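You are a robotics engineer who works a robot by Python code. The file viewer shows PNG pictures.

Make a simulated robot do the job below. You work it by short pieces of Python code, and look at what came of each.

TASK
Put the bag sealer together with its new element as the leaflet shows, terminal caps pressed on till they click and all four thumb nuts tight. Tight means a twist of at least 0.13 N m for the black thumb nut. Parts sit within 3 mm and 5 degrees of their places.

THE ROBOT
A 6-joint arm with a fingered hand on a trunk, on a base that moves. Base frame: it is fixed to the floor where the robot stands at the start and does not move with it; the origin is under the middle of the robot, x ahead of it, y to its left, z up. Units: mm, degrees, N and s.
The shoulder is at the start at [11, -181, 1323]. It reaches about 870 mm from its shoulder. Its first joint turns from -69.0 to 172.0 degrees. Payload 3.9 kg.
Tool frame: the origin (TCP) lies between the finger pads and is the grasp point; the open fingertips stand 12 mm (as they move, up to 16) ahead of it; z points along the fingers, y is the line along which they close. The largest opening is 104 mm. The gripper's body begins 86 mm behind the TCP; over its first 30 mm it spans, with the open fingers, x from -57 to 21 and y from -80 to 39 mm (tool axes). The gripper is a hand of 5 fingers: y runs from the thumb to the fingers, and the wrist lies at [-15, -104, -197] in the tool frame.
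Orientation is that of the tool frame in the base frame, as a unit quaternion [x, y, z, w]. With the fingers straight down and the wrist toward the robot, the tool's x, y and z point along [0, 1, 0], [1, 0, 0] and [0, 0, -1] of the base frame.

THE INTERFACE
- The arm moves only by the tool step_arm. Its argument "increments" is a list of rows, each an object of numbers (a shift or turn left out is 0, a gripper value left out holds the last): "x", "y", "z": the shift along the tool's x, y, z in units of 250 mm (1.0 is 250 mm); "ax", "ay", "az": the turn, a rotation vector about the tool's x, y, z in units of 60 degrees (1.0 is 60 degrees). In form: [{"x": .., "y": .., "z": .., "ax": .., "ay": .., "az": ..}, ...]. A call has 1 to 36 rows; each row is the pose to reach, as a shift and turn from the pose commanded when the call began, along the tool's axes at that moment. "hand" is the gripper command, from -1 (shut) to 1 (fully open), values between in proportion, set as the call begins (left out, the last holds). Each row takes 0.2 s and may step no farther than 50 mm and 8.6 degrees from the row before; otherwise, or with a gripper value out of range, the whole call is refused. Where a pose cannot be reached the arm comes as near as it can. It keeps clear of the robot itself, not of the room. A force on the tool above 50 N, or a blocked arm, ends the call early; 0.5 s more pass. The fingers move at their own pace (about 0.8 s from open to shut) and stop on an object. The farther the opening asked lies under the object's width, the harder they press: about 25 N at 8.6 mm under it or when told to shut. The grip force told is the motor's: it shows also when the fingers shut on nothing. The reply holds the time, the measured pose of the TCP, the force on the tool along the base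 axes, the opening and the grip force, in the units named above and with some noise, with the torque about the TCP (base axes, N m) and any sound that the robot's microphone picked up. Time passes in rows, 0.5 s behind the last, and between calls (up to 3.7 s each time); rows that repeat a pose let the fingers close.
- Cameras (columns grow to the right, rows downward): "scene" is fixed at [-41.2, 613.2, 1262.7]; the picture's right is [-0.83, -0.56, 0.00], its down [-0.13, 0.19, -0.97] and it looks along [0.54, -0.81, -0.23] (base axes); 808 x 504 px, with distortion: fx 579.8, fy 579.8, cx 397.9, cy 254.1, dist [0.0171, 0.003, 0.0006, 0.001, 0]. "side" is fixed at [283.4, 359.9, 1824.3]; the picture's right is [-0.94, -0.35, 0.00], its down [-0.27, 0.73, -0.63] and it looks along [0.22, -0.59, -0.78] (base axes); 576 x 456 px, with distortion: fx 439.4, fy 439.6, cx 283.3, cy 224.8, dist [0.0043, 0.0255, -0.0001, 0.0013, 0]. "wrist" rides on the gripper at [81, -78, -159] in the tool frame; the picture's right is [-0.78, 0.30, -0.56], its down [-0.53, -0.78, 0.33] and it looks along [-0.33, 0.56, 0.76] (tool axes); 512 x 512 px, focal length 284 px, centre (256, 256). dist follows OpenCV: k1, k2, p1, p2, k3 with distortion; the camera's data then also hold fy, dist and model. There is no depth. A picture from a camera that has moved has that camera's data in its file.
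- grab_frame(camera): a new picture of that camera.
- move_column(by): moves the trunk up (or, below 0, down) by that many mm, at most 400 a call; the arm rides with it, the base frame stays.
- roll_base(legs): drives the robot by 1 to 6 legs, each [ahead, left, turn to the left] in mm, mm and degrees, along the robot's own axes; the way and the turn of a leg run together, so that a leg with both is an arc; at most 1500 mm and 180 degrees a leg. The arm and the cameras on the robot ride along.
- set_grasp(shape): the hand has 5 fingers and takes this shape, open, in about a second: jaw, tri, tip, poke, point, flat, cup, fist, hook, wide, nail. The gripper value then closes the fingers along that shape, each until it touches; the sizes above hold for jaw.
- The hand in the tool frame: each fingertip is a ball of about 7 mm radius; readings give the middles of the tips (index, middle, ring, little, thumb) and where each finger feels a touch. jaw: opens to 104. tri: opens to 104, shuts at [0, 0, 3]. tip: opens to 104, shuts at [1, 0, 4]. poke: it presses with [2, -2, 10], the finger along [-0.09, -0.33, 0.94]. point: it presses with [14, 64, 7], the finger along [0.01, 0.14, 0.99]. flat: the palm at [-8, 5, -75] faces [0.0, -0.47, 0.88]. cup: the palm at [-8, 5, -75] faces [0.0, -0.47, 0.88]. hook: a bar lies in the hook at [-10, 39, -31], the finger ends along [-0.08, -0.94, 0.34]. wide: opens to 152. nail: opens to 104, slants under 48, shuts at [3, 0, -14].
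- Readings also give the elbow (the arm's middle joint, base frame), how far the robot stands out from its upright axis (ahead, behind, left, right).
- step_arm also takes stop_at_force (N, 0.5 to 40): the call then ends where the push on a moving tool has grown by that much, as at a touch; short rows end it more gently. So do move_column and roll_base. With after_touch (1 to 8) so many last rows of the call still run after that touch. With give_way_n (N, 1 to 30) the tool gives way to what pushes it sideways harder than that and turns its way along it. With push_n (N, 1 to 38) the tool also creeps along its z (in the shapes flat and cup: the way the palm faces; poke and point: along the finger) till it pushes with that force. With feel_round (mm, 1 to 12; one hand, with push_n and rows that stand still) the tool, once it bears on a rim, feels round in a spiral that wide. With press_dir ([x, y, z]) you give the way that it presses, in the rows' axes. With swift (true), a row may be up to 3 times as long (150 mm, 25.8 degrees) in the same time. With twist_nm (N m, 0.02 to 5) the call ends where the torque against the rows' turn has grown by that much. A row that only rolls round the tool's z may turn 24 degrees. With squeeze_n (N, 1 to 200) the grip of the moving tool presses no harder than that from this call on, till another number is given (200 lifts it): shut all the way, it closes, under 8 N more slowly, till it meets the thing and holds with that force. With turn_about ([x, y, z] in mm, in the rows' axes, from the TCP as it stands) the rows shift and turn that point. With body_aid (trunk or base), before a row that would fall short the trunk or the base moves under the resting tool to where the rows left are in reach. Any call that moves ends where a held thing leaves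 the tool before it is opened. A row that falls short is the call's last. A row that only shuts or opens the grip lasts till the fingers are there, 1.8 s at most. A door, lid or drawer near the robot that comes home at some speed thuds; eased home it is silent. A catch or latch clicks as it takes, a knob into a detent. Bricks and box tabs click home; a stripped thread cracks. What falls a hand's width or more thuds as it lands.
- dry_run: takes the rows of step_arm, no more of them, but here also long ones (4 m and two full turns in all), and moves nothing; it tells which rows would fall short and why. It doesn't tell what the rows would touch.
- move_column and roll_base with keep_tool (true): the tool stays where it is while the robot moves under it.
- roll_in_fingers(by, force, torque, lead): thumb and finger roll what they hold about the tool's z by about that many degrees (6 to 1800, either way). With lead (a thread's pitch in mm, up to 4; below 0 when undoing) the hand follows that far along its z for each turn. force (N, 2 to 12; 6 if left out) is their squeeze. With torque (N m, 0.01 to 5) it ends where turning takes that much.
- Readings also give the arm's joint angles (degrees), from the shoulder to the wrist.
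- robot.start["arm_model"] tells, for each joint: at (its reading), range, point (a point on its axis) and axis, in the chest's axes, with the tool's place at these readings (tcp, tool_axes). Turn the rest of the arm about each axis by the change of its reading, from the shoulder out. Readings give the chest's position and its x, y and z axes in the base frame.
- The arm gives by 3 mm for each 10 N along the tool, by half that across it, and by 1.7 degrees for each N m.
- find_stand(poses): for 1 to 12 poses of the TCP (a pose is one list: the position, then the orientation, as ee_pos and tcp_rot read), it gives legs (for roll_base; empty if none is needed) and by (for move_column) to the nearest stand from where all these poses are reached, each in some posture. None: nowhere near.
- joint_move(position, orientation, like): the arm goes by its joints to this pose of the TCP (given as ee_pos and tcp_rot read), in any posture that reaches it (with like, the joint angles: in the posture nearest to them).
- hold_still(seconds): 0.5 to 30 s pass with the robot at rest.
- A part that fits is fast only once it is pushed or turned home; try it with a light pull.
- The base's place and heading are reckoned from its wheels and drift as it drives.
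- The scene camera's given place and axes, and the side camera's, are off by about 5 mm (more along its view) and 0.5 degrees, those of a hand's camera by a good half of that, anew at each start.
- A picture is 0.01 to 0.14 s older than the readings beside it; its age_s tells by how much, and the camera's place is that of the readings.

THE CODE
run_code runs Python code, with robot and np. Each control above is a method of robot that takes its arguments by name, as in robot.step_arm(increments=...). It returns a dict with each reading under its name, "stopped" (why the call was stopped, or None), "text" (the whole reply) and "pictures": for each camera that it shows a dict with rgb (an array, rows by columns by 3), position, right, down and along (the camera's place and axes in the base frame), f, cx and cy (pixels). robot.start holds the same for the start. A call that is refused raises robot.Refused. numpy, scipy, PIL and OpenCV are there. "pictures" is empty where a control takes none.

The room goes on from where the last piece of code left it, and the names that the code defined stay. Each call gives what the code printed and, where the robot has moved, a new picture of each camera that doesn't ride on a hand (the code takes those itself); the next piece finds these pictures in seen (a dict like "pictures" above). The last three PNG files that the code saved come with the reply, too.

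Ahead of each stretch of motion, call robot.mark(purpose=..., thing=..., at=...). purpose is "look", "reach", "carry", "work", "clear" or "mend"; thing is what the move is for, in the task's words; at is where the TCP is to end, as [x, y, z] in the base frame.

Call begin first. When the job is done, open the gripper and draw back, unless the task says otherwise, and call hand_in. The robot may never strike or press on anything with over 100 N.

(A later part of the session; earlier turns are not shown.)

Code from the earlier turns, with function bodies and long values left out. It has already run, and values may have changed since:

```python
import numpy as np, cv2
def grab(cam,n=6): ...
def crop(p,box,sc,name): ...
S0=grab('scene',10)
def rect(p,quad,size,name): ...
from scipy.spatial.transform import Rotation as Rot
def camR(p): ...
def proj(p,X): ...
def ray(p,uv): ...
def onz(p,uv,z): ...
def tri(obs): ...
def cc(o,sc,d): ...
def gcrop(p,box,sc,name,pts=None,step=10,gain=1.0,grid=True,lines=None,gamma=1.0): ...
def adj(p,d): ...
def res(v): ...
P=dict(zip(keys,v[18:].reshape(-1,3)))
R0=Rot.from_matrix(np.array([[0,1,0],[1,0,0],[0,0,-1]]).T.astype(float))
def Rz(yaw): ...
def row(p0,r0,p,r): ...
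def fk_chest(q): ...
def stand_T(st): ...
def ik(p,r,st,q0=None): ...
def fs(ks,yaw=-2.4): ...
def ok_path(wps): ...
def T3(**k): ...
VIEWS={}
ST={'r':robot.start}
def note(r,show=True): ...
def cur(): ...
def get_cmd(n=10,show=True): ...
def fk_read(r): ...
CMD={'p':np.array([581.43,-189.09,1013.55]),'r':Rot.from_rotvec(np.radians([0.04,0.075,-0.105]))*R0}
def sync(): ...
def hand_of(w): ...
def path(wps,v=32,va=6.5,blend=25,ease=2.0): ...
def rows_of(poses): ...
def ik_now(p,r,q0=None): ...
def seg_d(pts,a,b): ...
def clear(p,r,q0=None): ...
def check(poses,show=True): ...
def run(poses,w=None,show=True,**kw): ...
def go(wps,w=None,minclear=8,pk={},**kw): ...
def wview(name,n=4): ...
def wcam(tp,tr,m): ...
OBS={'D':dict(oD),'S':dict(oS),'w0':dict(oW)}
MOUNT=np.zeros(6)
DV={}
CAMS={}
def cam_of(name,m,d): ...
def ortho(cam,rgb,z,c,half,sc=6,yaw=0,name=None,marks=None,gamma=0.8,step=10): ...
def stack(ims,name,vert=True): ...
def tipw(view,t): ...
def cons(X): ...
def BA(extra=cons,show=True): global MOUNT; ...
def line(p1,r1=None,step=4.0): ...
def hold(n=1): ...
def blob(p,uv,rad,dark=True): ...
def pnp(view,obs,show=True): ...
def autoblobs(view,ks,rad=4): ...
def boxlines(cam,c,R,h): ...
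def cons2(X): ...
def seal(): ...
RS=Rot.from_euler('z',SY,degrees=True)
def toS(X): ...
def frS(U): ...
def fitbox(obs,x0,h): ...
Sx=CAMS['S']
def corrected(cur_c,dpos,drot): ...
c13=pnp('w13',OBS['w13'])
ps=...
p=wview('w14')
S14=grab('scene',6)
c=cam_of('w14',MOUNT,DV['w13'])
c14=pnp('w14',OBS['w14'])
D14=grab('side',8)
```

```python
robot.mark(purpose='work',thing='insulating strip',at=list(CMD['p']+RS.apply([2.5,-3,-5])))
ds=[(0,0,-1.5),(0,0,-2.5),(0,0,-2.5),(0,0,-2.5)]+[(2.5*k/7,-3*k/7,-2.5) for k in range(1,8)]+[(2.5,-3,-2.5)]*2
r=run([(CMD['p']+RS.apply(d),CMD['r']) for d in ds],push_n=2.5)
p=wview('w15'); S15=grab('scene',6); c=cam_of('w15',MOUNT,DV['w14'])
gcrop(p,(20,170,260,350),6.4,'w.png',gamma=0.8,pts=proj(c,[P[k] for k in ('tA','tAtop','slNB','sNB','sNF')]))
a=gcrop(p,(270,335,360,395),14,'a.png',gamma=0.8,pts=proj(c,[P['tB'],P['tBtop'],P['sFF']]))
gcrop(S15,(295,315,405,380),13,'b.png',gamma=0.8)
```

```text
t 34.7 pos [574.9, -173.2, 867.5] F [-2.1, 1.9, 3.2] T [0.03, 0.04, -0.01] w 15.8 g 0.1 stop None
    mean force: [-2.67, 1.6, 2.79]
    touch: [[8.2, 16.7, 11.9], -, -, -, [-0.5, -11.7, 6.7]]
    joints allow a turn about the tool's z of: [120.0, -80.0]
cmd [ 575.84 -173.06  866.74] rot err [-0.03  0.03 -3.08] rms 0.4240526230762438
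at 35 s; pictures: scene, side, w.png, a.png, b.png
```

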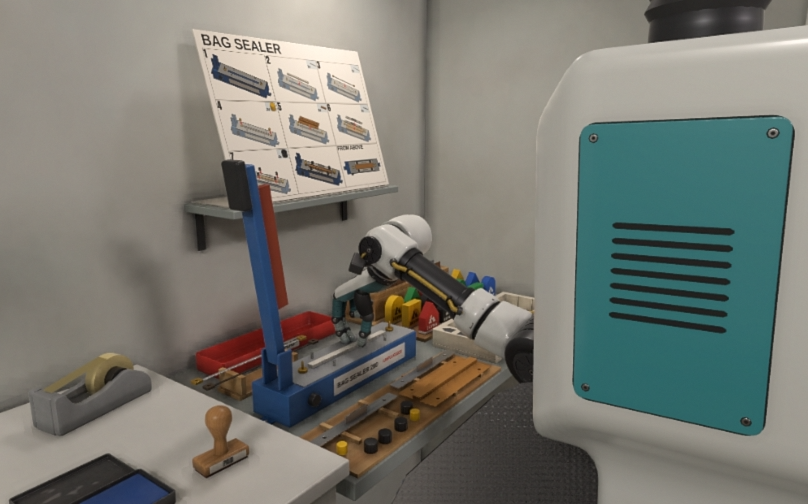

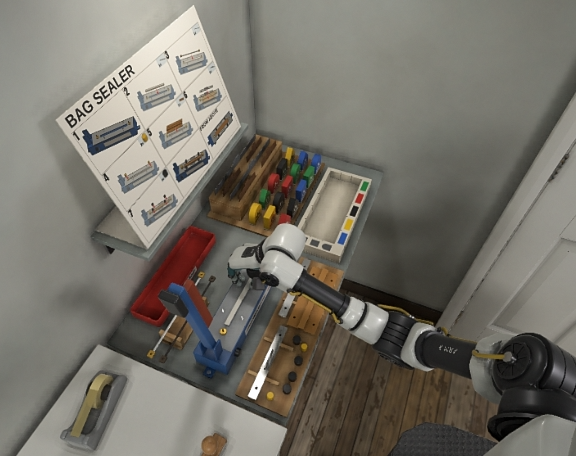

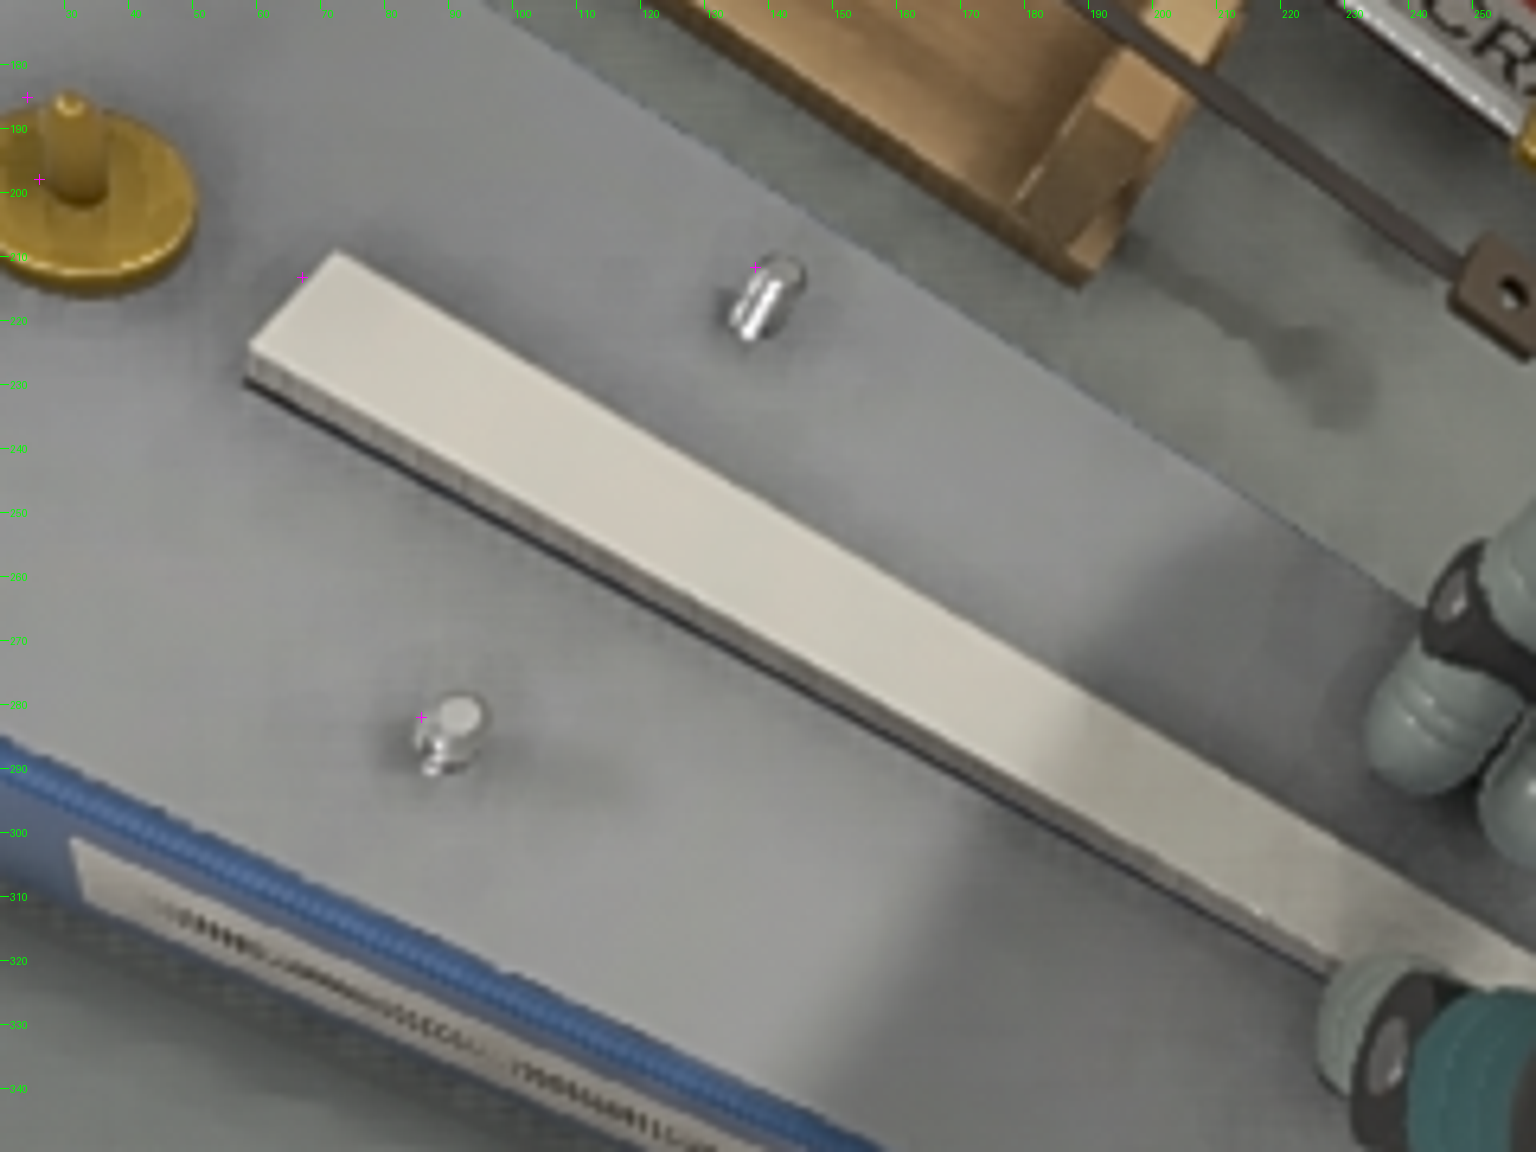

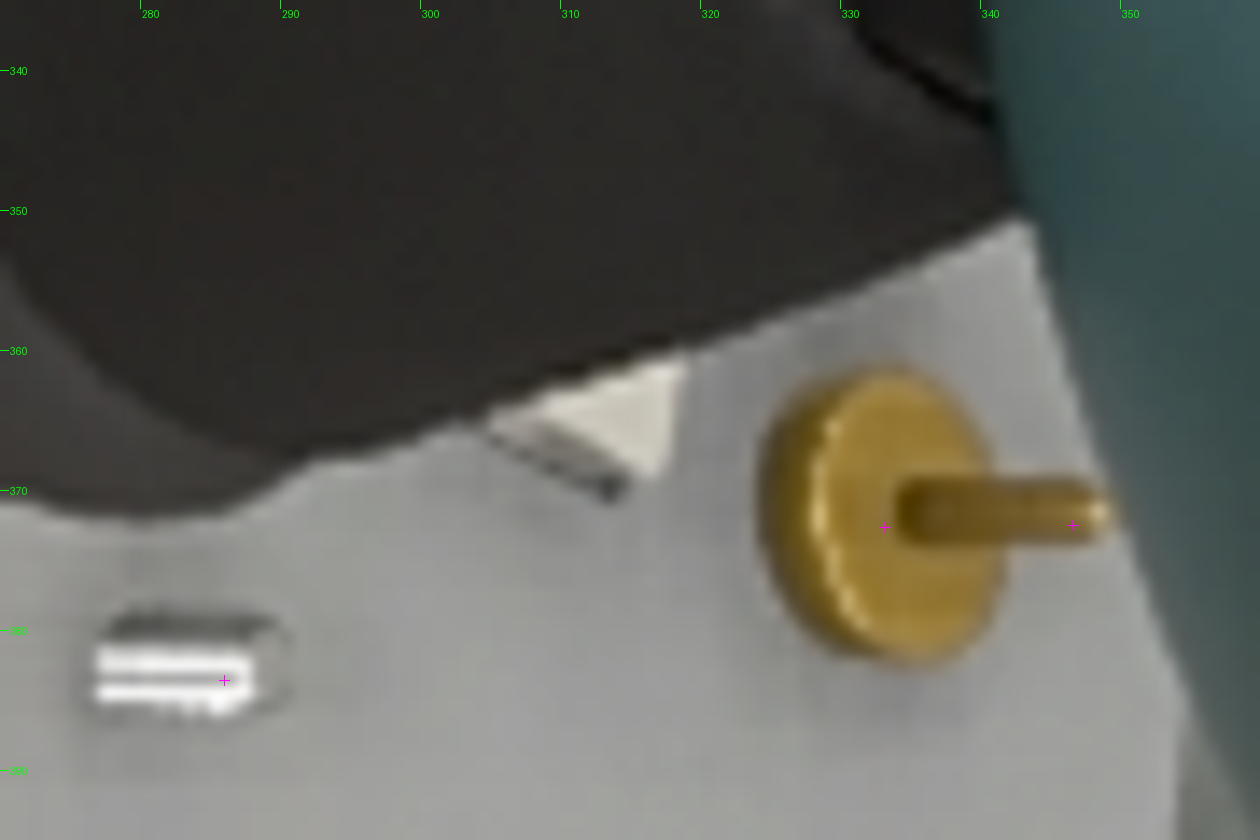

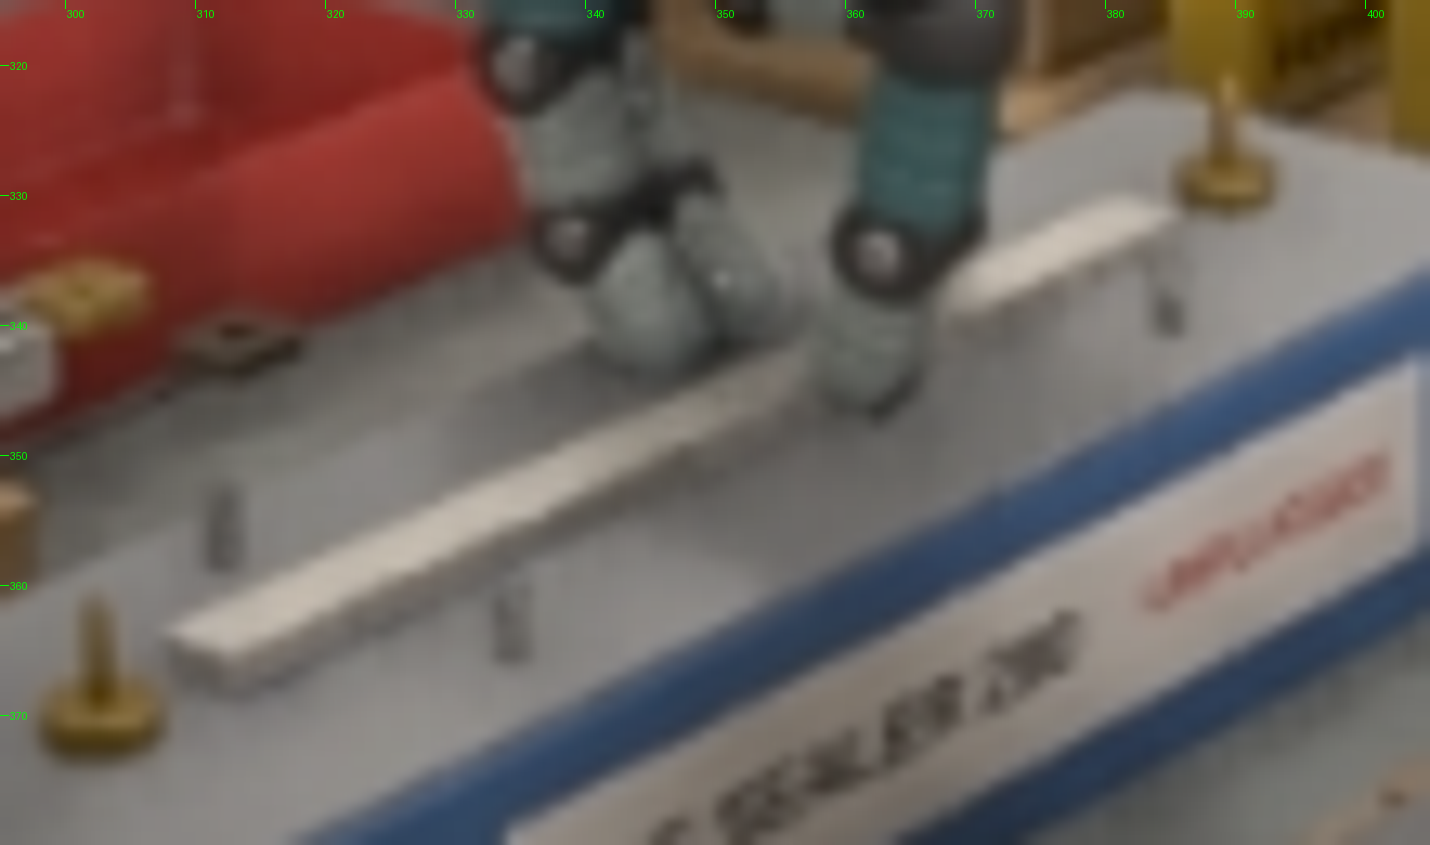

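```python
OBS['w15']={k:np.array(v) for k,v in dict(tA=(32.3,198.4),tAtop=(30.8,185.9),sNB=(142.1,212.6),sNF=(91.8,281.5),tB=(335.4,371.6),tBtop=(349,371.5),sFF=(288.2,382.4),oF=(256.4,215.6)).items()}
c15=pnp('w15',OBS['w15'])
for nm,uv,us in (('NB',(72.5,208.7),(307.3,363.7)),('NF',(58.5,223.8),(312.8,365.8)),('FF',(317.3,369.5),(386,331.4))):
    X,e=tri([(c15,np.array(uv)),(Sx,np.array(us))]); print(nm,toS(X),e,[toS(onz(c15,uv,z)).round(1).tolist() for z in (860.7,862.7)])
print('dark line',[toS(onz(c15,uv,856.2)).round(1).tolist() for uv in ((58.2,229.9),(227,322),(313.8,370.3))])
a=gcrop(VIEWS['w15'],(48,198,108,248),16,'w.png',gamma=0.9)
L=boxlines(Sx,frS([0,0,857.55]),RS,np.array([5.9,100,3.25]))
gcrop(S15,(303,355,325,375),40,'a.png',gamma=0.9,lines=L); gcrop(S15,(368,322,392,342),40,'b.png',gamma=0.9,lines=L)
```

```text
w15 [-1.33  0.85  0.03  0.05  0.2   0.03] {'tA': [-0.1, 0.2], 'tAtop': [0.1, -0.1], 'sNB': [0.1, -0.5], 'sNF': [-0.3, 0.1], 'tB': [0.0, 0.1], 'tBtop': [-0.2, -0.1], 'sFF': [0.8, -0.0], 'oF': [-0.3, 0.6]}
NB [  6.27 100.59 862.32] [[0.0, -0.5], [0.1, 0.1]] [[6.8, 100.8, 860.7], [5.9, 100.4, 862.7]]
NF [ -5.67 100.4  861.88] [[-0.0, 0.4], [-0.1, -0.0]] [[-5.0, 100.8, 860.7], [-5.8, 100.3, 862.7]]
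FF [ -6.27 -98.42 861.22] [[0.4, 0.5], [-0.2, 0.1]] [[-5.9, -98.5, 860.7], [-6.6, -96.6, 862.7]]
dark line [[-6.4, 99.9, 856.2], [-5.9, -14.6, 856.2], [-6.1, -99.2, 856.2]]
at 35 s; pictures: w.png, a.png, b.png
```

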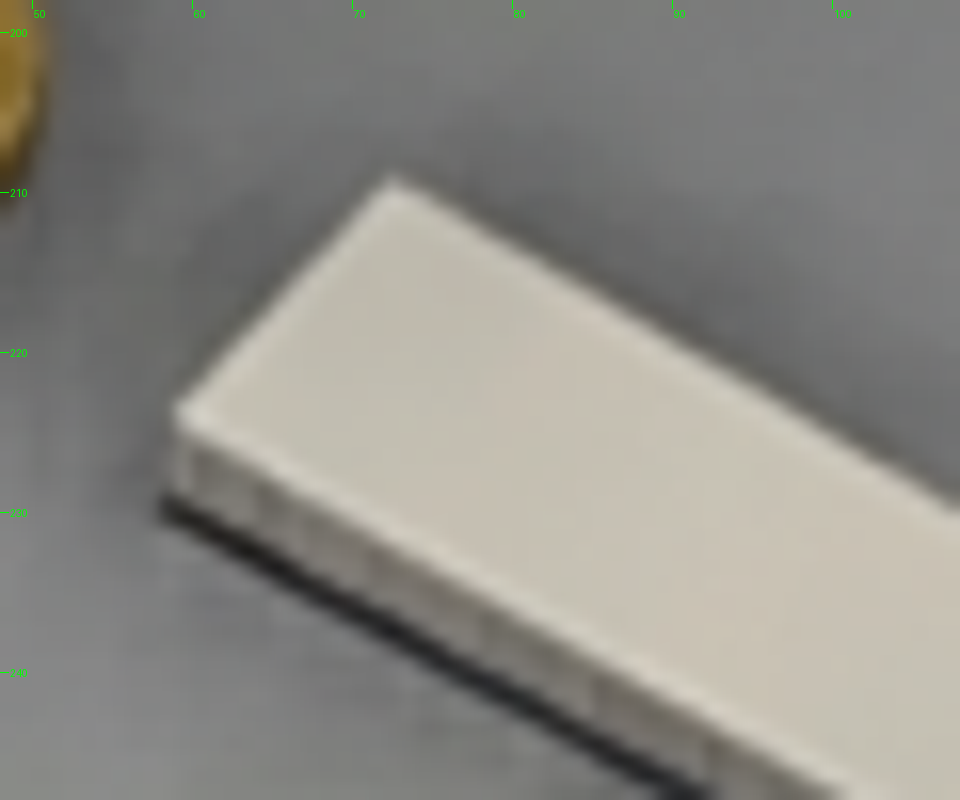

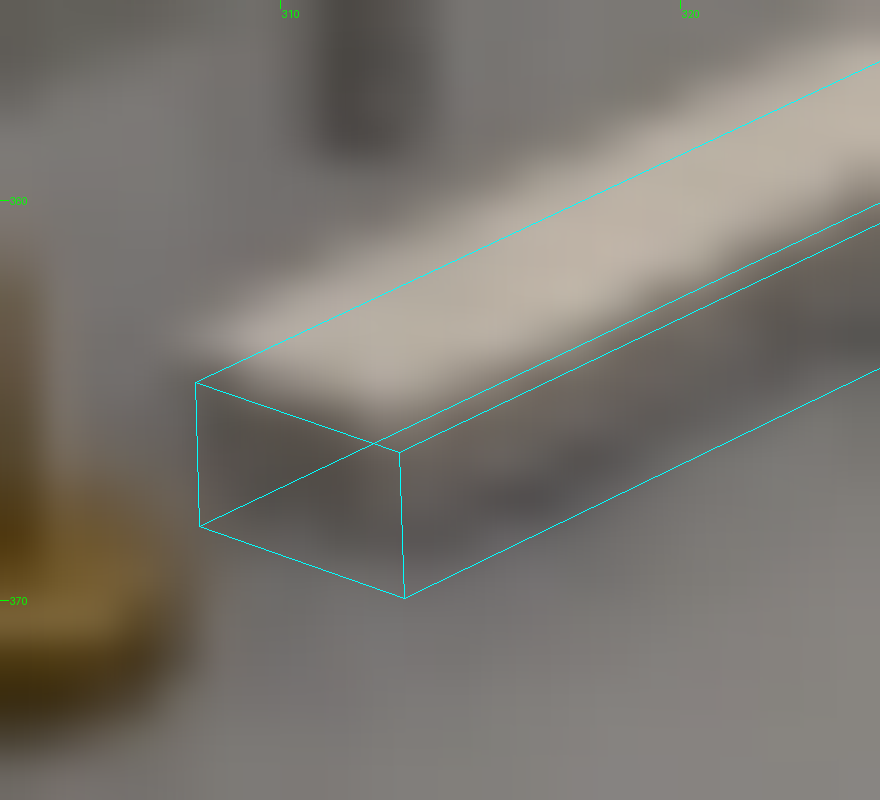

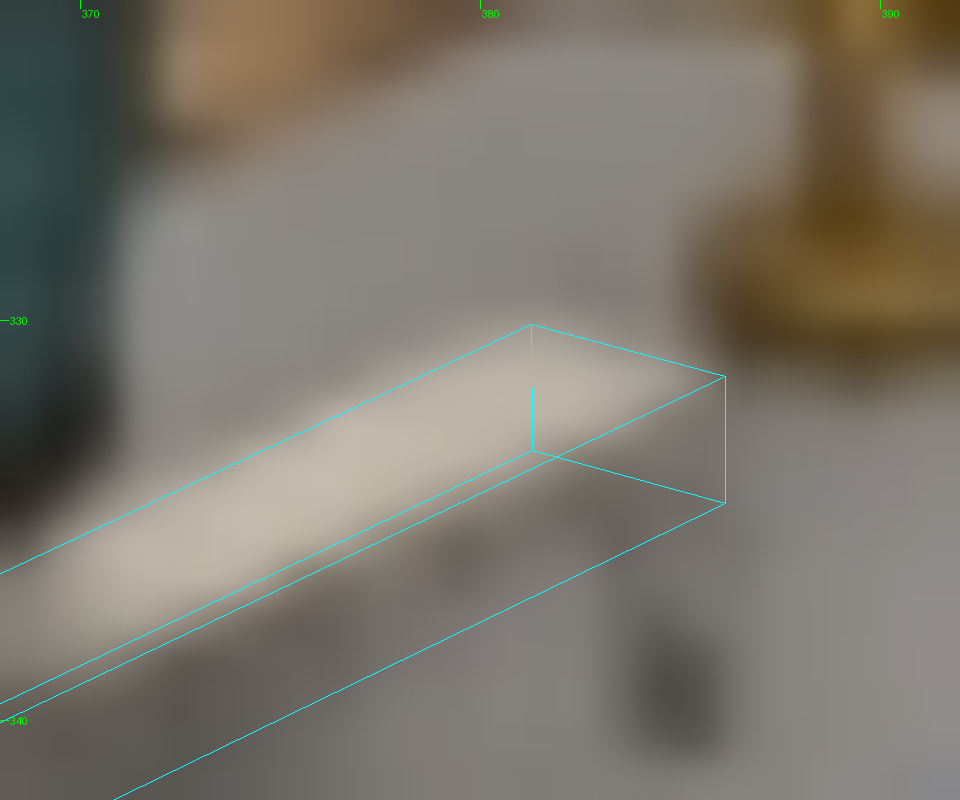

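```python
robot.mark(purpose='work',thing='insulating strip',at=list(CMD['p']+RS.apply([9,-5,3.5])))
ds=[(0,0,3),(2,0.5,6),(6,1,7),(9,1,5.5),(9,1,4.5),(9,1,4.5),(9,1,4.5)]
r=run([(CMD['p']+RS.apply(d),CMD['r']) for d in ds[:5]])
ds=[(0,0,0)]*3+[(0,-5*k/8,0) for k in range(1,9)]+[(0,-5,0)]*2
r=run([(CMD['p']+RS.apply(d),CMD['r']) for d in ds],push_n=3); print(r['fingertips'])
p=wview('w16'); S16=grab('scene',6); c=cam_of('w16',MOUNT,np.zeros(6))
gcrop(p,(0,170,240,350),6.4,'w.png',gamma=0.8,pts=proj(c,[P[k] for k in ('tA','tAtop','slNB','sNB','sNF')]))
a=gcrop(p,(260,345,350,405),14,'a.png',gamma=0.8,pts=proj(c,[P['tB'],P['tBtop'],P['sFF']]))
gcrop(S16,(303,355,325,375),40,'b.png',gamma=0.9,lines=L)
```

```text
t 36.0 pos [585.9, -171.4, 873.3] F [-0.3, -0.6, 1.7] T [0.03, 0.0, 0.02] w 13.9 g 0.1 stop None
    touch: [-, -, -, -, [2.7, -19.5, 12.4]]
    joints allow a turn about the tool's z of: [120.0, -70.0]
t 38.9 pos [586.4, -175.3, 873.5] F [0.6, 0.7, 2.6] T [0.01, 0.07, 0.01] w 14.7 g 0.0 stop None
    mean force: [0.32, 0.93, 3.57]
    touch: [-, -, -, -, [3.1, -19.9, 12.0]]
    joints allow a turn about the tool's z of: [120.0, -70.0]
cmd [ 585.01 -177.08  872.27] rot err [-0.03  0.01 -3.09] rms 0.42801193693070266
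[[7.8, 14.8, 3.9], [-8.7, 14.9, 3.7], [-24.6, -7.1, -55.2], [-36.2, -8.6, -61.2], [-0.1, -16.8, 3.4]]
at 39 s; pictures: scene, side, w.png, a.png, b.png
```

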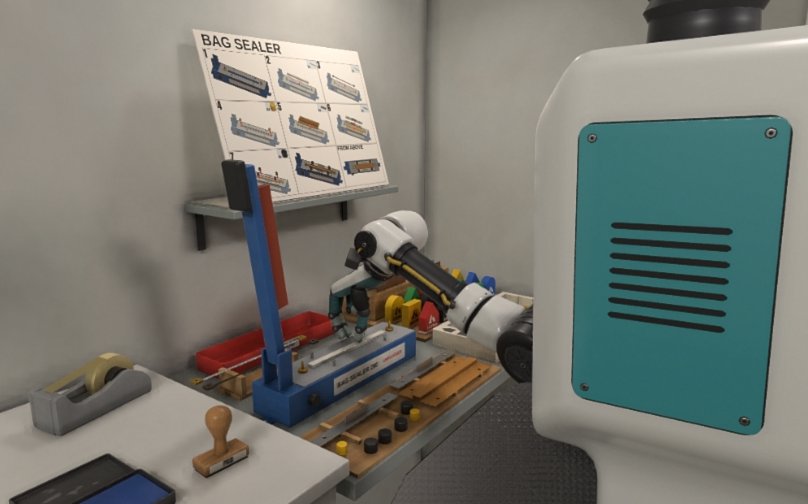

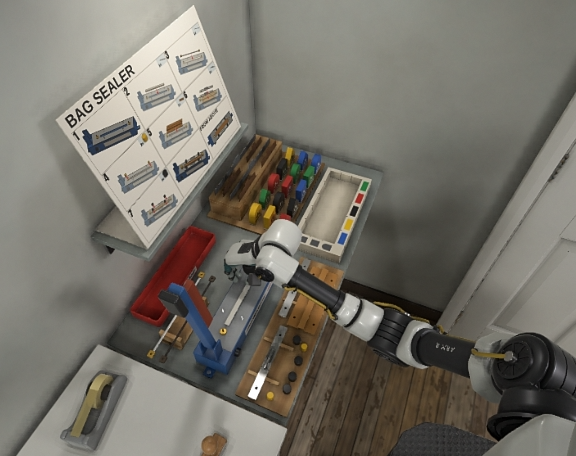

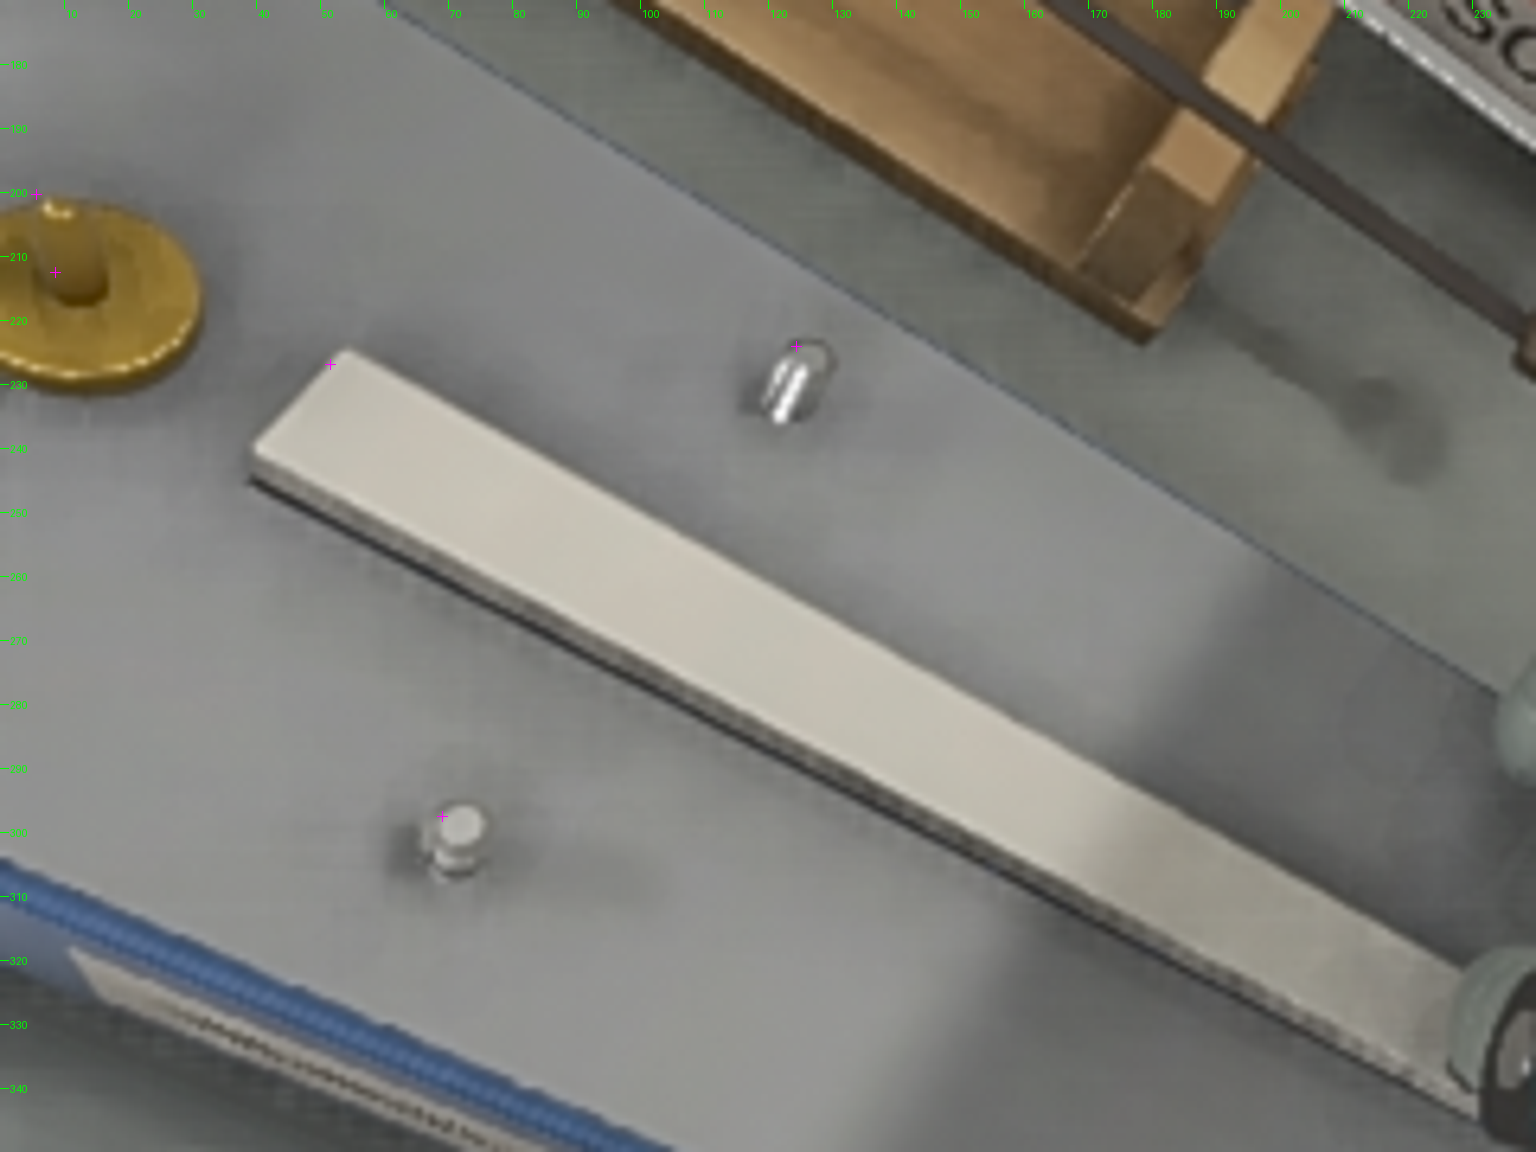

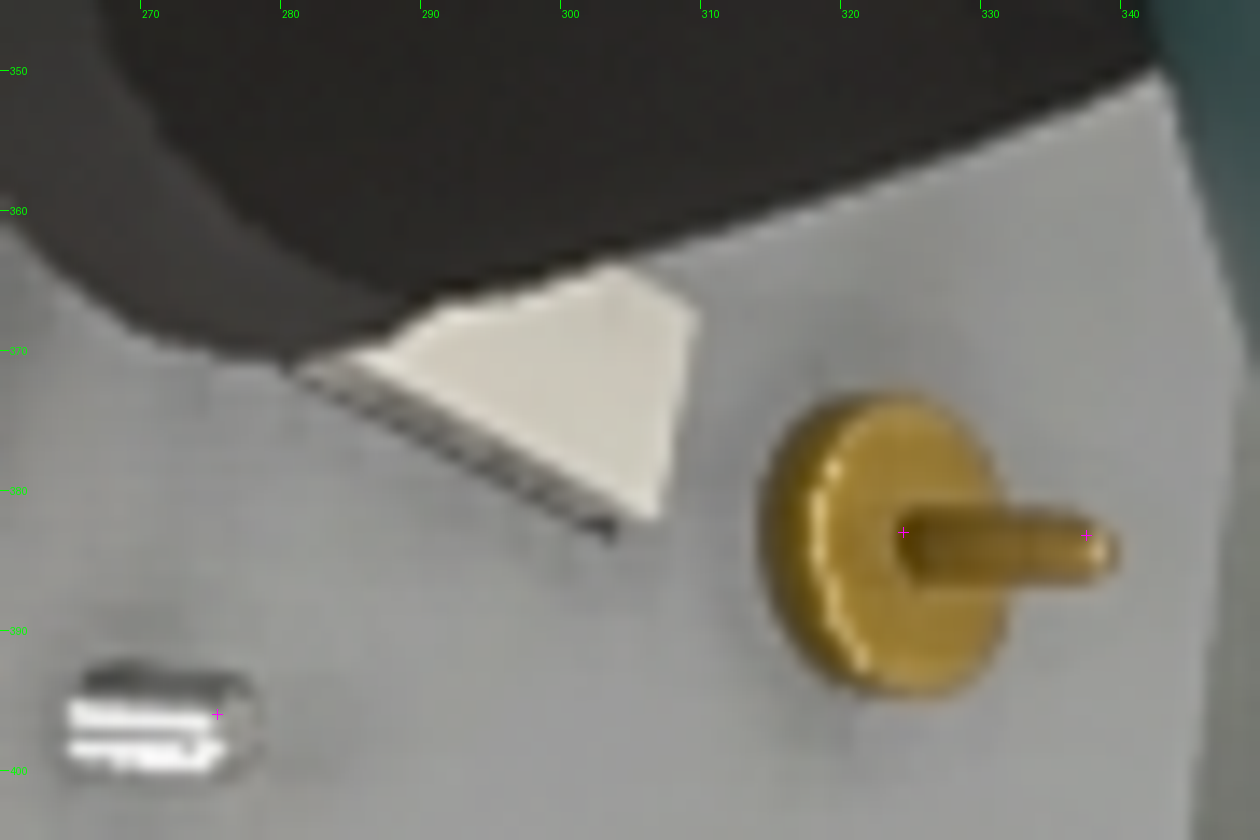

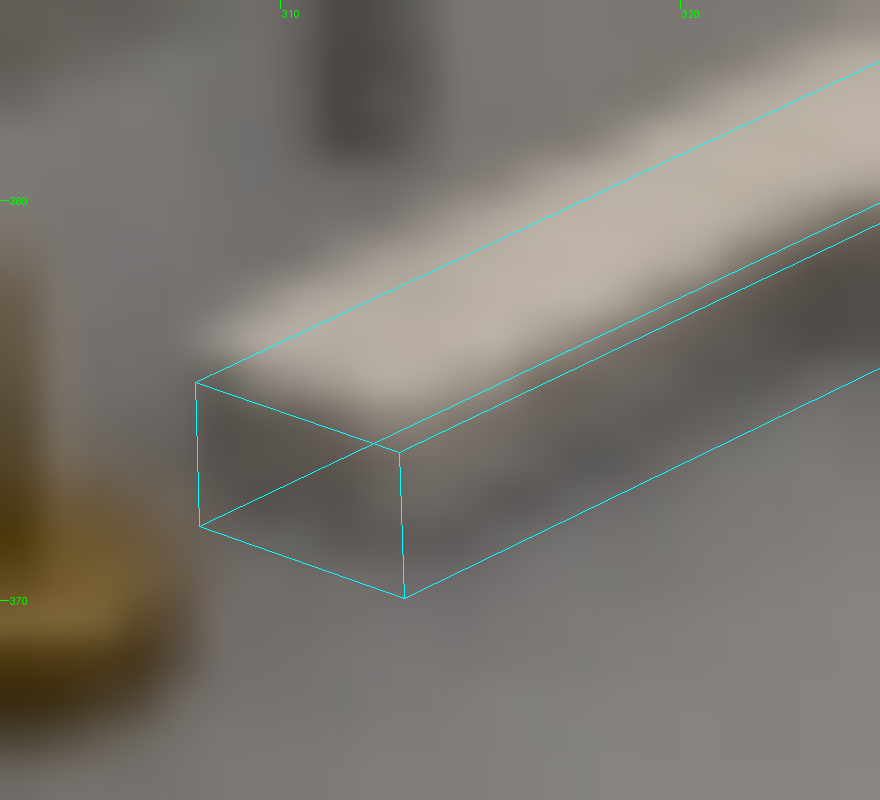

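```python
def samp(cam,rgb,X):
    uv=(proj(cam,X.reshape(-1,3))-0.5).astype(np.float32).reshape(X.shape[0],-1,2)
    return cv2.remap(rgb.astype(np.float32),uv[...,0],uv[...,1],cv2.INTER_CUBIC)
def prof(cam,rgb,z,v0,v1,us):
    vs=np.arange(v0,v1,0.5); U,V=np.meshgrid(us,vs); X=frS(np.stack([U,V,np.full_like(U,z)],-1).reshape(-1,3)).reshape(*U.shape,3)
    return samp(cam,rgb,X).mean(0)
def edges(pr,us,k=2):
    g=np.gradient(pr,us); out=[]
    for sgn in (1,-1):
        i=np.argmax(sgn*g); w=np.clip(sgn*g-0.5*(sgn*g).max(),0,None)*(np.abs(us-us[i])<3); out.append(round((w*us).sum()/w.sum(),2))
    return out
us=np.arange(-16,16,0.1)
S16=grab('scene',16)
for v0 in (75,55,35,15,-5,-65,-85):
    a=prof(Sx,S0['rgb'],856.2,v0,v0+20,us); b=prof(Sx,S16['rgb'],861.5,v0,v0+20,us); c=prof(Sx,S14['rgb'],861.5,v0,v0+20,us)
    print(v0+10,'slot',edges(a[:,2]-a[:,0],us),'strip now',edges(b[:,0],us),'strip before',edges(c[:,0],us))
OBS['w16']={k:np.array(v) for k,v in dict(tA=(11.6,214.6),tAtop=(8.8,202.3),sNB=(126.6,225.8),sNF=(72.0,298.7),tB=(325.5,384.0),tBtop=(338.8,384.3)).items()}
c16=pnp('w16',OBS['w16'])
for nm,uv in (('NB',(54.0,224.0)),('NF',(38.9,239.8)),('FF',(307,382.3)),('FB',(309.9,367.3))): print(nm,[toS(onz(c16,uv,z)).round(1).tolist() for z in (860.7,862.7)])
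for v0 in (78,55,35,15,-5,-95):
    b=prof(c16,VIEWS['w16']['rgb'],856.2,v0,v0+(18 if v0>-90 else 10),us)[:,0]; i=np.argmin(b[us<0]); print(v0,'dark',us[i].round(2),'edges',edges(b,us))
```

```text
85 slot [np.float64(-6.38), np.float64(3.92)] strip now [np.float64(-4.87), np.float64(8.07)] strip before [np.float64(-11.12), np.float64(8.09)]
65 slot [np.float64(-6.55), np.float64(3.87)] strip now [np.float64(-5.03), np.float64(7.75)] strip before [np.float64(-11.22), np.float64(7.71)]
45 slot [np.float64(-6.46), np.float64(4.67)] strip now [np.float64(-5.45), np.float64(7.44)] strip before [np.float64(-2.28), np.float64(7.35)]
25 slot [np.float64(-6.13), np.float64(4.03)] strip now [np.float64(-5.96), np.float64(7.22)] strip before [np.float64(-2.41), np.float64(7.09)]
5 slot [np.float64(-6.41), np.float64(4.54)] strip now [np.float64(-5.52), np.float64(6.65)] strip before [np.float64(-11.98), np.float64(6.57)]
-55 slot [np.float64(-6.23), np.float64(4.59)] strip now [np.float64(-6.96), np.float64(6.07)] strip before [np.float64(-3.42), np.float64(3.97)]
-75 slot [np.float64(-6.84), np.float64(4.25)] strip now [np.float64(-7.01), np.float64(5.31)] strip before [np.float64(-4.0), np.float64(4.98)]
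w16 [ 0.19  1.44  0.15  0.02 -0.01  0.04] {'tA': [0.0, -0.3], 'tAtop': [0.1, 0.0], 'sNB': [-0.1, -0.1], 'sNF': [-0.1, 0.4], 'tB': [0.1, -0.0], 'tBtop': [-0.1, -0.1]}
NB [[6.7, 100.7, 860.7], [5.9, 100.2, 862.7]]
NF [[-5.1, 100.7, 860.7], [-5.7, 100.2, 862.7]]
FF [[-5.8, -98.6, 860.7], [-6.4, -96.8, 862.7]]
FB [[5.8, -98.7, 860.7], [5.1, -96.9, 862.7]]
78 dark -6.1 edges [np.float64(-4.47), np.float64(8.23)]
55 dark -6.1 edges [np.float64(-4.14), np.float64(8.12)]
35 dark -6.1 edges [np.float64(-3.96), np.float64(-6.6)]
15 dark -6.2 edges [np.float64(-4.0), np.float64(8.03)]
-5 dark -6.3 edges [np.float64(-4.83), np.float64(8.0)]
-95 dark -6.2 edges [np.float64(-4.33), np.float64(-6.8)]
at 39 s; pictures: none, as the robot has not moved
```

```python
print(toS(CMD['p']+DV['w16'][:3]))
u0=toS(CMD['p']+DV['w16'][:3])[0]
robot.mark(purpose='work',thing='insulating strip',at=list(CMD['p']+RS.apply([0.8-u0,-3,-2])))
ds=[(-2,1,4),(-9,2,5.5),(0.8-u0,2,4),(0.8-u0,2,1),(0.8-u0,2,-0.5)]
r=run([(CMD['p']+RS.apply(d),CMD['r']) for d in ds],w=6); print(r['fingertips'])
ds=[(0,0,0)]*4+[(0,-4*k/8,0) for k in range(1,9)]+[(0,-4,0)]*2
r=run([(CMD['p']+RS.apply(d),CMD['r']) for d in ds],push_n=3); print(r['fingertips'])
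p=wview('w17'); S17=grab('scene',10); c=cam_of('w17',MOUNT,np.zeros(6))
gcrop(p,(0,170,280,350),5.5,'w.png',gamma=0.8,pts=proj(c,[P[k] for k in ('tA','tAtop','slNB','sNB','sNF')]))
gcrop(S17,(303,355,325,375),40,'b.png',gamma=0.9,lines=L)
for v0 in (75,55,35,15,-85):
    b=prof(Sx,S17['rgb'],861.5,v0,v0+20,us); print(v0+10,edges(b[:,0],us))
```

```text
[ 17.87 -23.85 872.42]
t 40.4 pos [566.9, -173.9, 871.9] F [-0.4, -0.5, 0.6] T [0.0, 0.01, -0.03] w 5.1 g 0.1 stop None
    joints allow a turn about the tool's z of: [130.0, -80.0]
[[7.9, 10.3, 3.1], [-9.3, 10.2, 3.8], [-25.1, -7.2, -55.5], [-36.2, -8.6, -61.2], [-0.2, -10.9, 2.6]]
t 43.8 pos [568.4, -176.7, 867.9] F [-0.4, 0.6, 4.6] T [-0.01, 0.02, -0.03] w 7.4 g 4.5 stop None
    mean force: [0.91, 0.77, 4.29]
    touch: [-, [-9.0, 4.9, 9.4], -, -, [1.3, -5.9, 8.9]]
    joints allow a turn about the tool's z of: [130.0, -80.0]
cmd [ 567.47 -177.33  866.9 ] rot err [-0.03  0.04 -3.1 ] rms 0.3985494944630271
[[8.2, 9.7, 3.5], [-7.9, 9.1, 2.6], [-24.6, -5.9, -61.3], [-36.3, -6.8, -67.7], [1.5, -5.9, 1.0]]
85 [np.float64(-8.28), np.float64(4.4)]
65 [np.float64(-8.52), np.float64(4.36)]
45 [np.float64(-8.24), np.float64(4.35)]
25 [np.float64(-8.2), np.float64(4.48)]
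-75 [np.float64(-8.13), np.float64(13.69)]
at 44 s; pictures: scene, side, w.png, b.png
```

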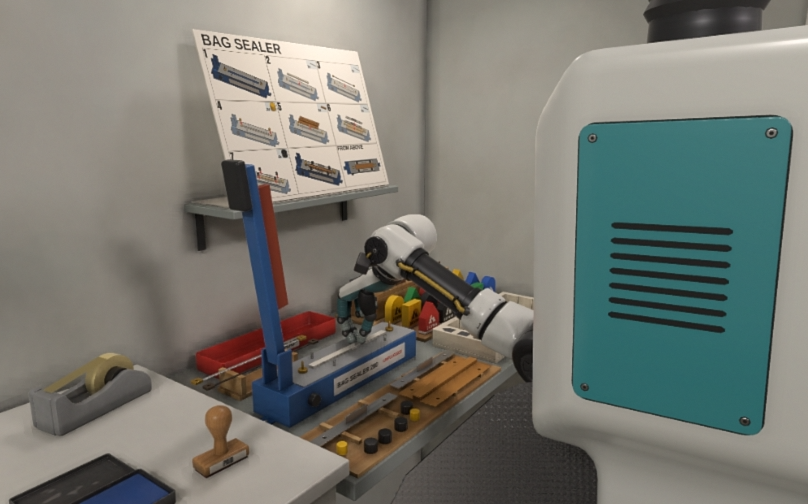

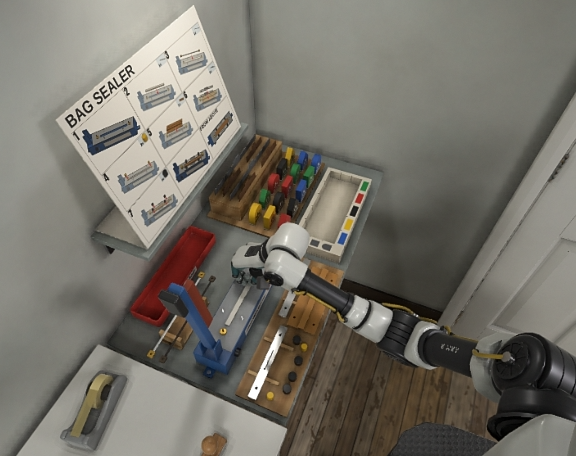

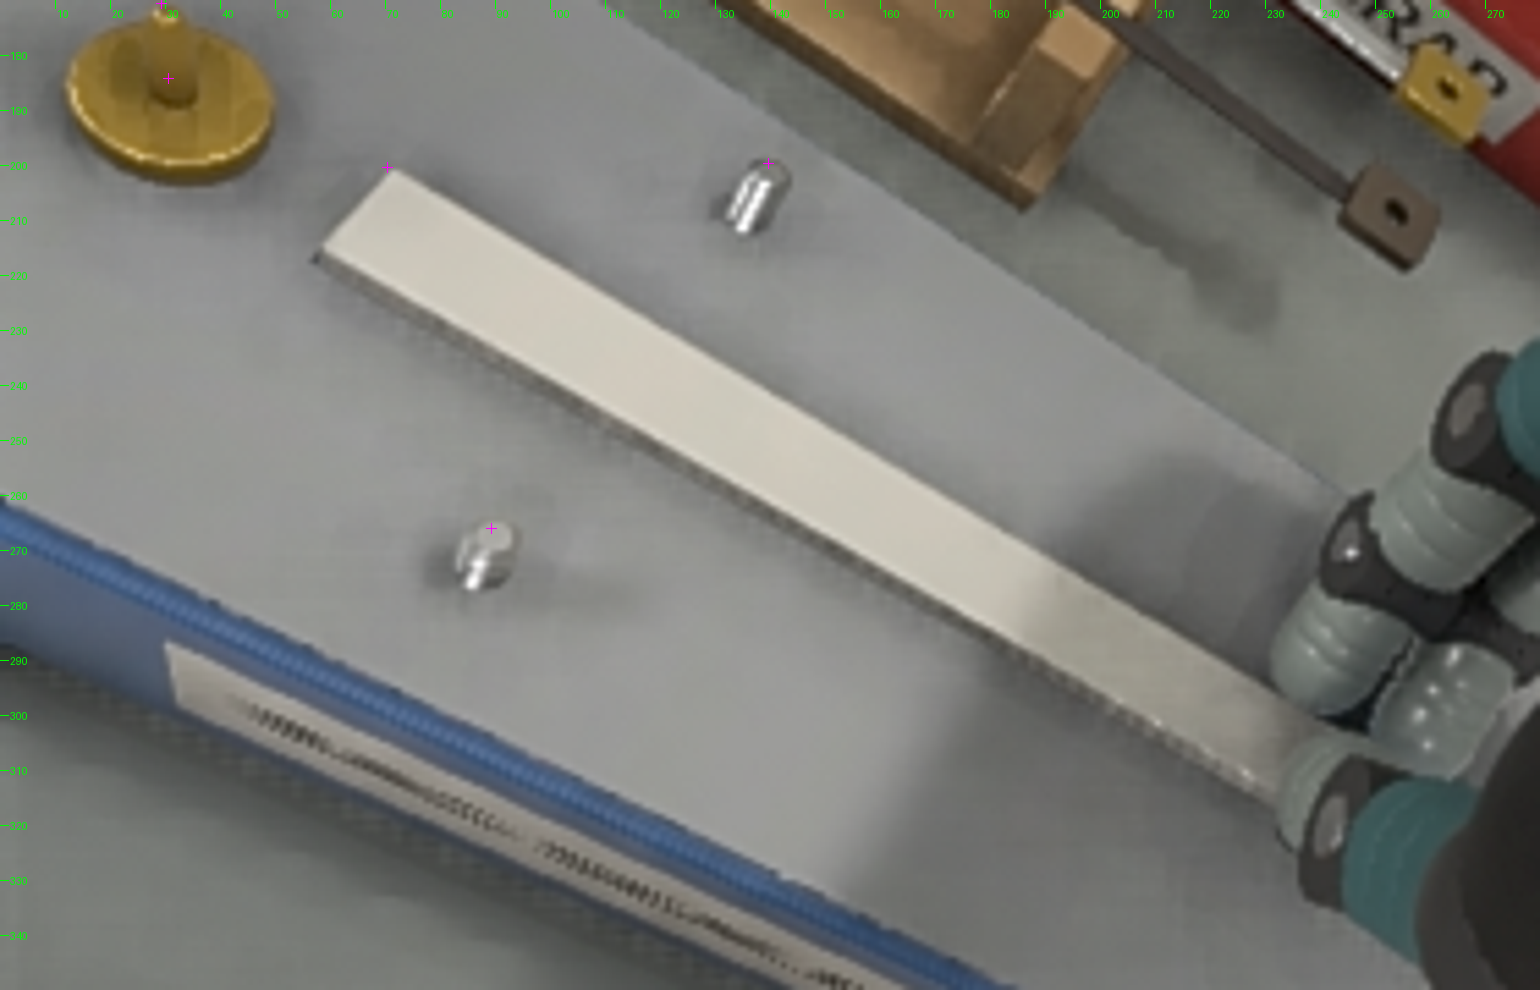

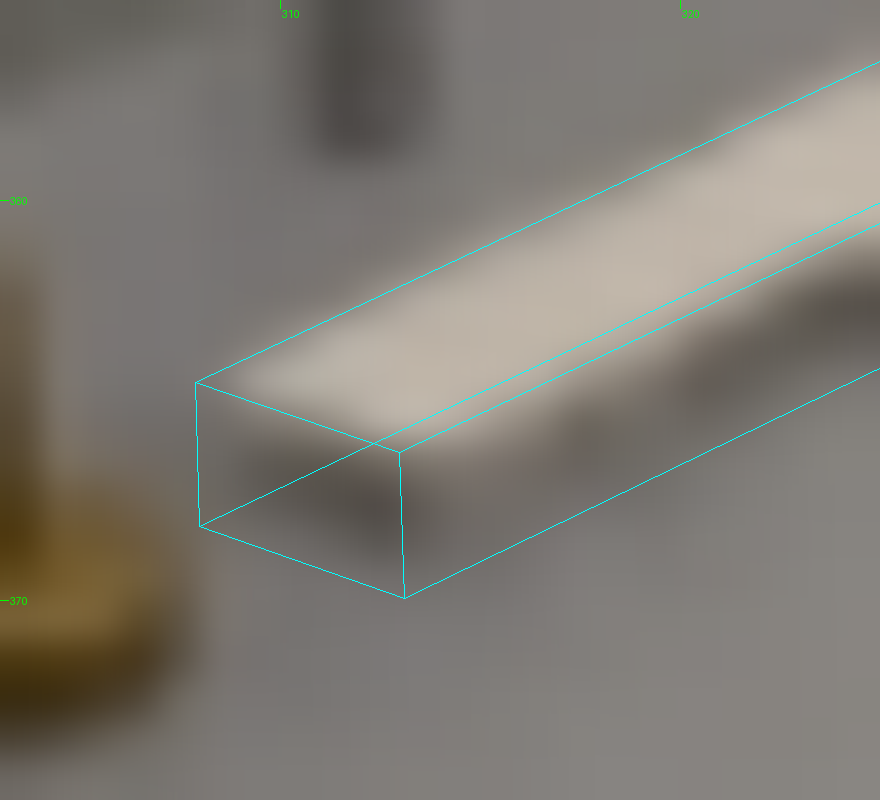

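```python
OBS['w17']={k:np.array(v) for k,v in dict(tA=(31.0,186.0),sNB=(139.8,202.0),sNF=(90,267.5),eF=(263.2,186.2),oF=(253.7,208.6)).items()}
c17=pnp('w17',OBS['w17'])
EC=(P['eF']+P['eN'])/2; d=P['eN']-P['eF']; EY=-np.degrees(np.arctan2(d[0],d[1])); print(EC,EY)
a=ortho(c16,VIEWS['w16']['rgb'],843,EC+[-10,0,0],(130,38),6,EY); b=ortho(CAMS['w3'],VIEWS['w3']['rgb'],843,EC+[-10,0,0],(130,38),6,EY)
stack([a,b],'w.png')
gcrop(VIEWS['w16'],(160,120,290,240),11,'a.png',gamma=0.8)
def Rt(yaw,tilt=0,pitch=0):
    """tilt>0: wrist leans to the right (-y); pitch>0: wrist leans away from the robot"""
    return Rot.from_euler('z',yaw,degrees=True)*Rot.from_euler('x',tilt,degrees=True)*Rot.from_euler('y',pitch,degrees=True)*R0
for off in (0,-20,-35,-82):
    for tilt in (0,8,14,20,25):
        q,e,o,pt=clear(EC+[0,off,3],Rt(EY,tilt)); print(off,tilt,q.round(0),round(e,1),o)
```

```text
w17 [ 0.54  0.6   0.21  0.05  0.01 -0.03] {'tA': [0.1, 0.0], 'sNB': [0.2, -0.9], 'sNF': [-0.2, 0.2], 'eF': [-0.0, -0.0], 'oF': [-0.2, 0.1]}
[705.97 -48.06 844.2 ] -2.5732505681483286
0 0 [ 53.   2.   0.  47.   0. -61.   1.] 0.0 {'lever': ('fore', -37), 'shelf': ('hand', 65)}
0 8 [ 54.   5.   0.  47.  11. -61.   0.] 0.0 {'lever': ('hous', -15), 'shelf': ('hous', 67)}
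0 14 [ 54.   7.   0.  46.  19. -61.  -0.] 0.0 {'lever': ('hous', 5), 'shelf': ('hous', 65)}
0 20 [ 55.   9.   0.  44.  27. -61.  -2.] 0.0 {'lever': ('cam', 18), 'shelf': ('hous', 64)}
0 25 [ 56.  11.   0.  42.  33. -60.  -3.] 0.0 {'lever': ('cam', 31), 'shelf': ('hous', 64)}
-20 0 [ 54.   4.   0.  46.   3. -60.  -0.] 0.0 {'lever': ('hous', -20), 'shelf': ('hand', 65)}
-20 8 [ 55.   7.   0.  45.  13. -61.  -1.] 0.0 {'lever': ('hous', 4), 'shelf': ('hous', 64)}
-20 14 [ 55.   9.   0.  44.  21. -61.  -2.] 0.0 {'lever': ('cam', 18), 'shelf': ('hous', 62)}
-20 20 [ 57.  11.   0.  41.  29. -60.  -4.] 0.0 {'lever': ('cam', 34), 'shelf': ('hous', 61)}
-20 25 [ 58.  13.   0.  37.  36. -59.  -6.] 0.0 {'lever': ('cam', 49), 'shelf': ('hous', 60)}
-35 0 [ 55.   5.   0.  44.   4. -60.  -2.] 0.0 {'lever': ('hous', -7), 'shelf': ('hand', 64)}
-35 8 [ 56.   8.   0.  43.  15. -60.  -3.] 0.0 {'lever': ('cam', 15), 'shelf': ('hous', 62)}
-35 14 [ 57.  10.   0.  41.  23. -60.  -4.] 0.0 {'lever': ('cam', 29), 'shelf': ('hous', 60)}
-35 20 [ 58.  12.   0.  38.  31. -59.  -6.] 0.0 {'lever': ('cam', 47), 'shelf': ('hous', 58)}
-35 25 [ 60.  14.   0.  33.  37. -58.  -9.] 0.0 {'lever': ('cam', 63), 'shelf': ('hous', 56)}
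-82 0 [ 58.  10.   0.  38.   9. -57.  -6.] 0.0 {'lever': ('cam', 30), 'shelf': ('hous', 58)}
-82 8 [ 60.  13.   0.  34.  20. -57.  -9.] 0.0 {'lever': ('cam', 52), 'shelf': ('hous', 54)}
-82 14 [ 63.  14.   0.  28.  28. -56. -12.] 0.0 {'lever': ('cam', 71), 'shelf': ('hous', 50)}
-82 20 [ 69.  16.   0.  17.  36. -53. -18.] 2.4 {'lever': ('cam', 91), 'shelf': ('hous', 47)}
-82 25 [ 68.  18.   0.  18.  42. -54. -19.] 7.1 {'lever': ('cam', 108), 'shelf': ('hous', 53)}
at 44 s; pictures: w.png, a.png
```

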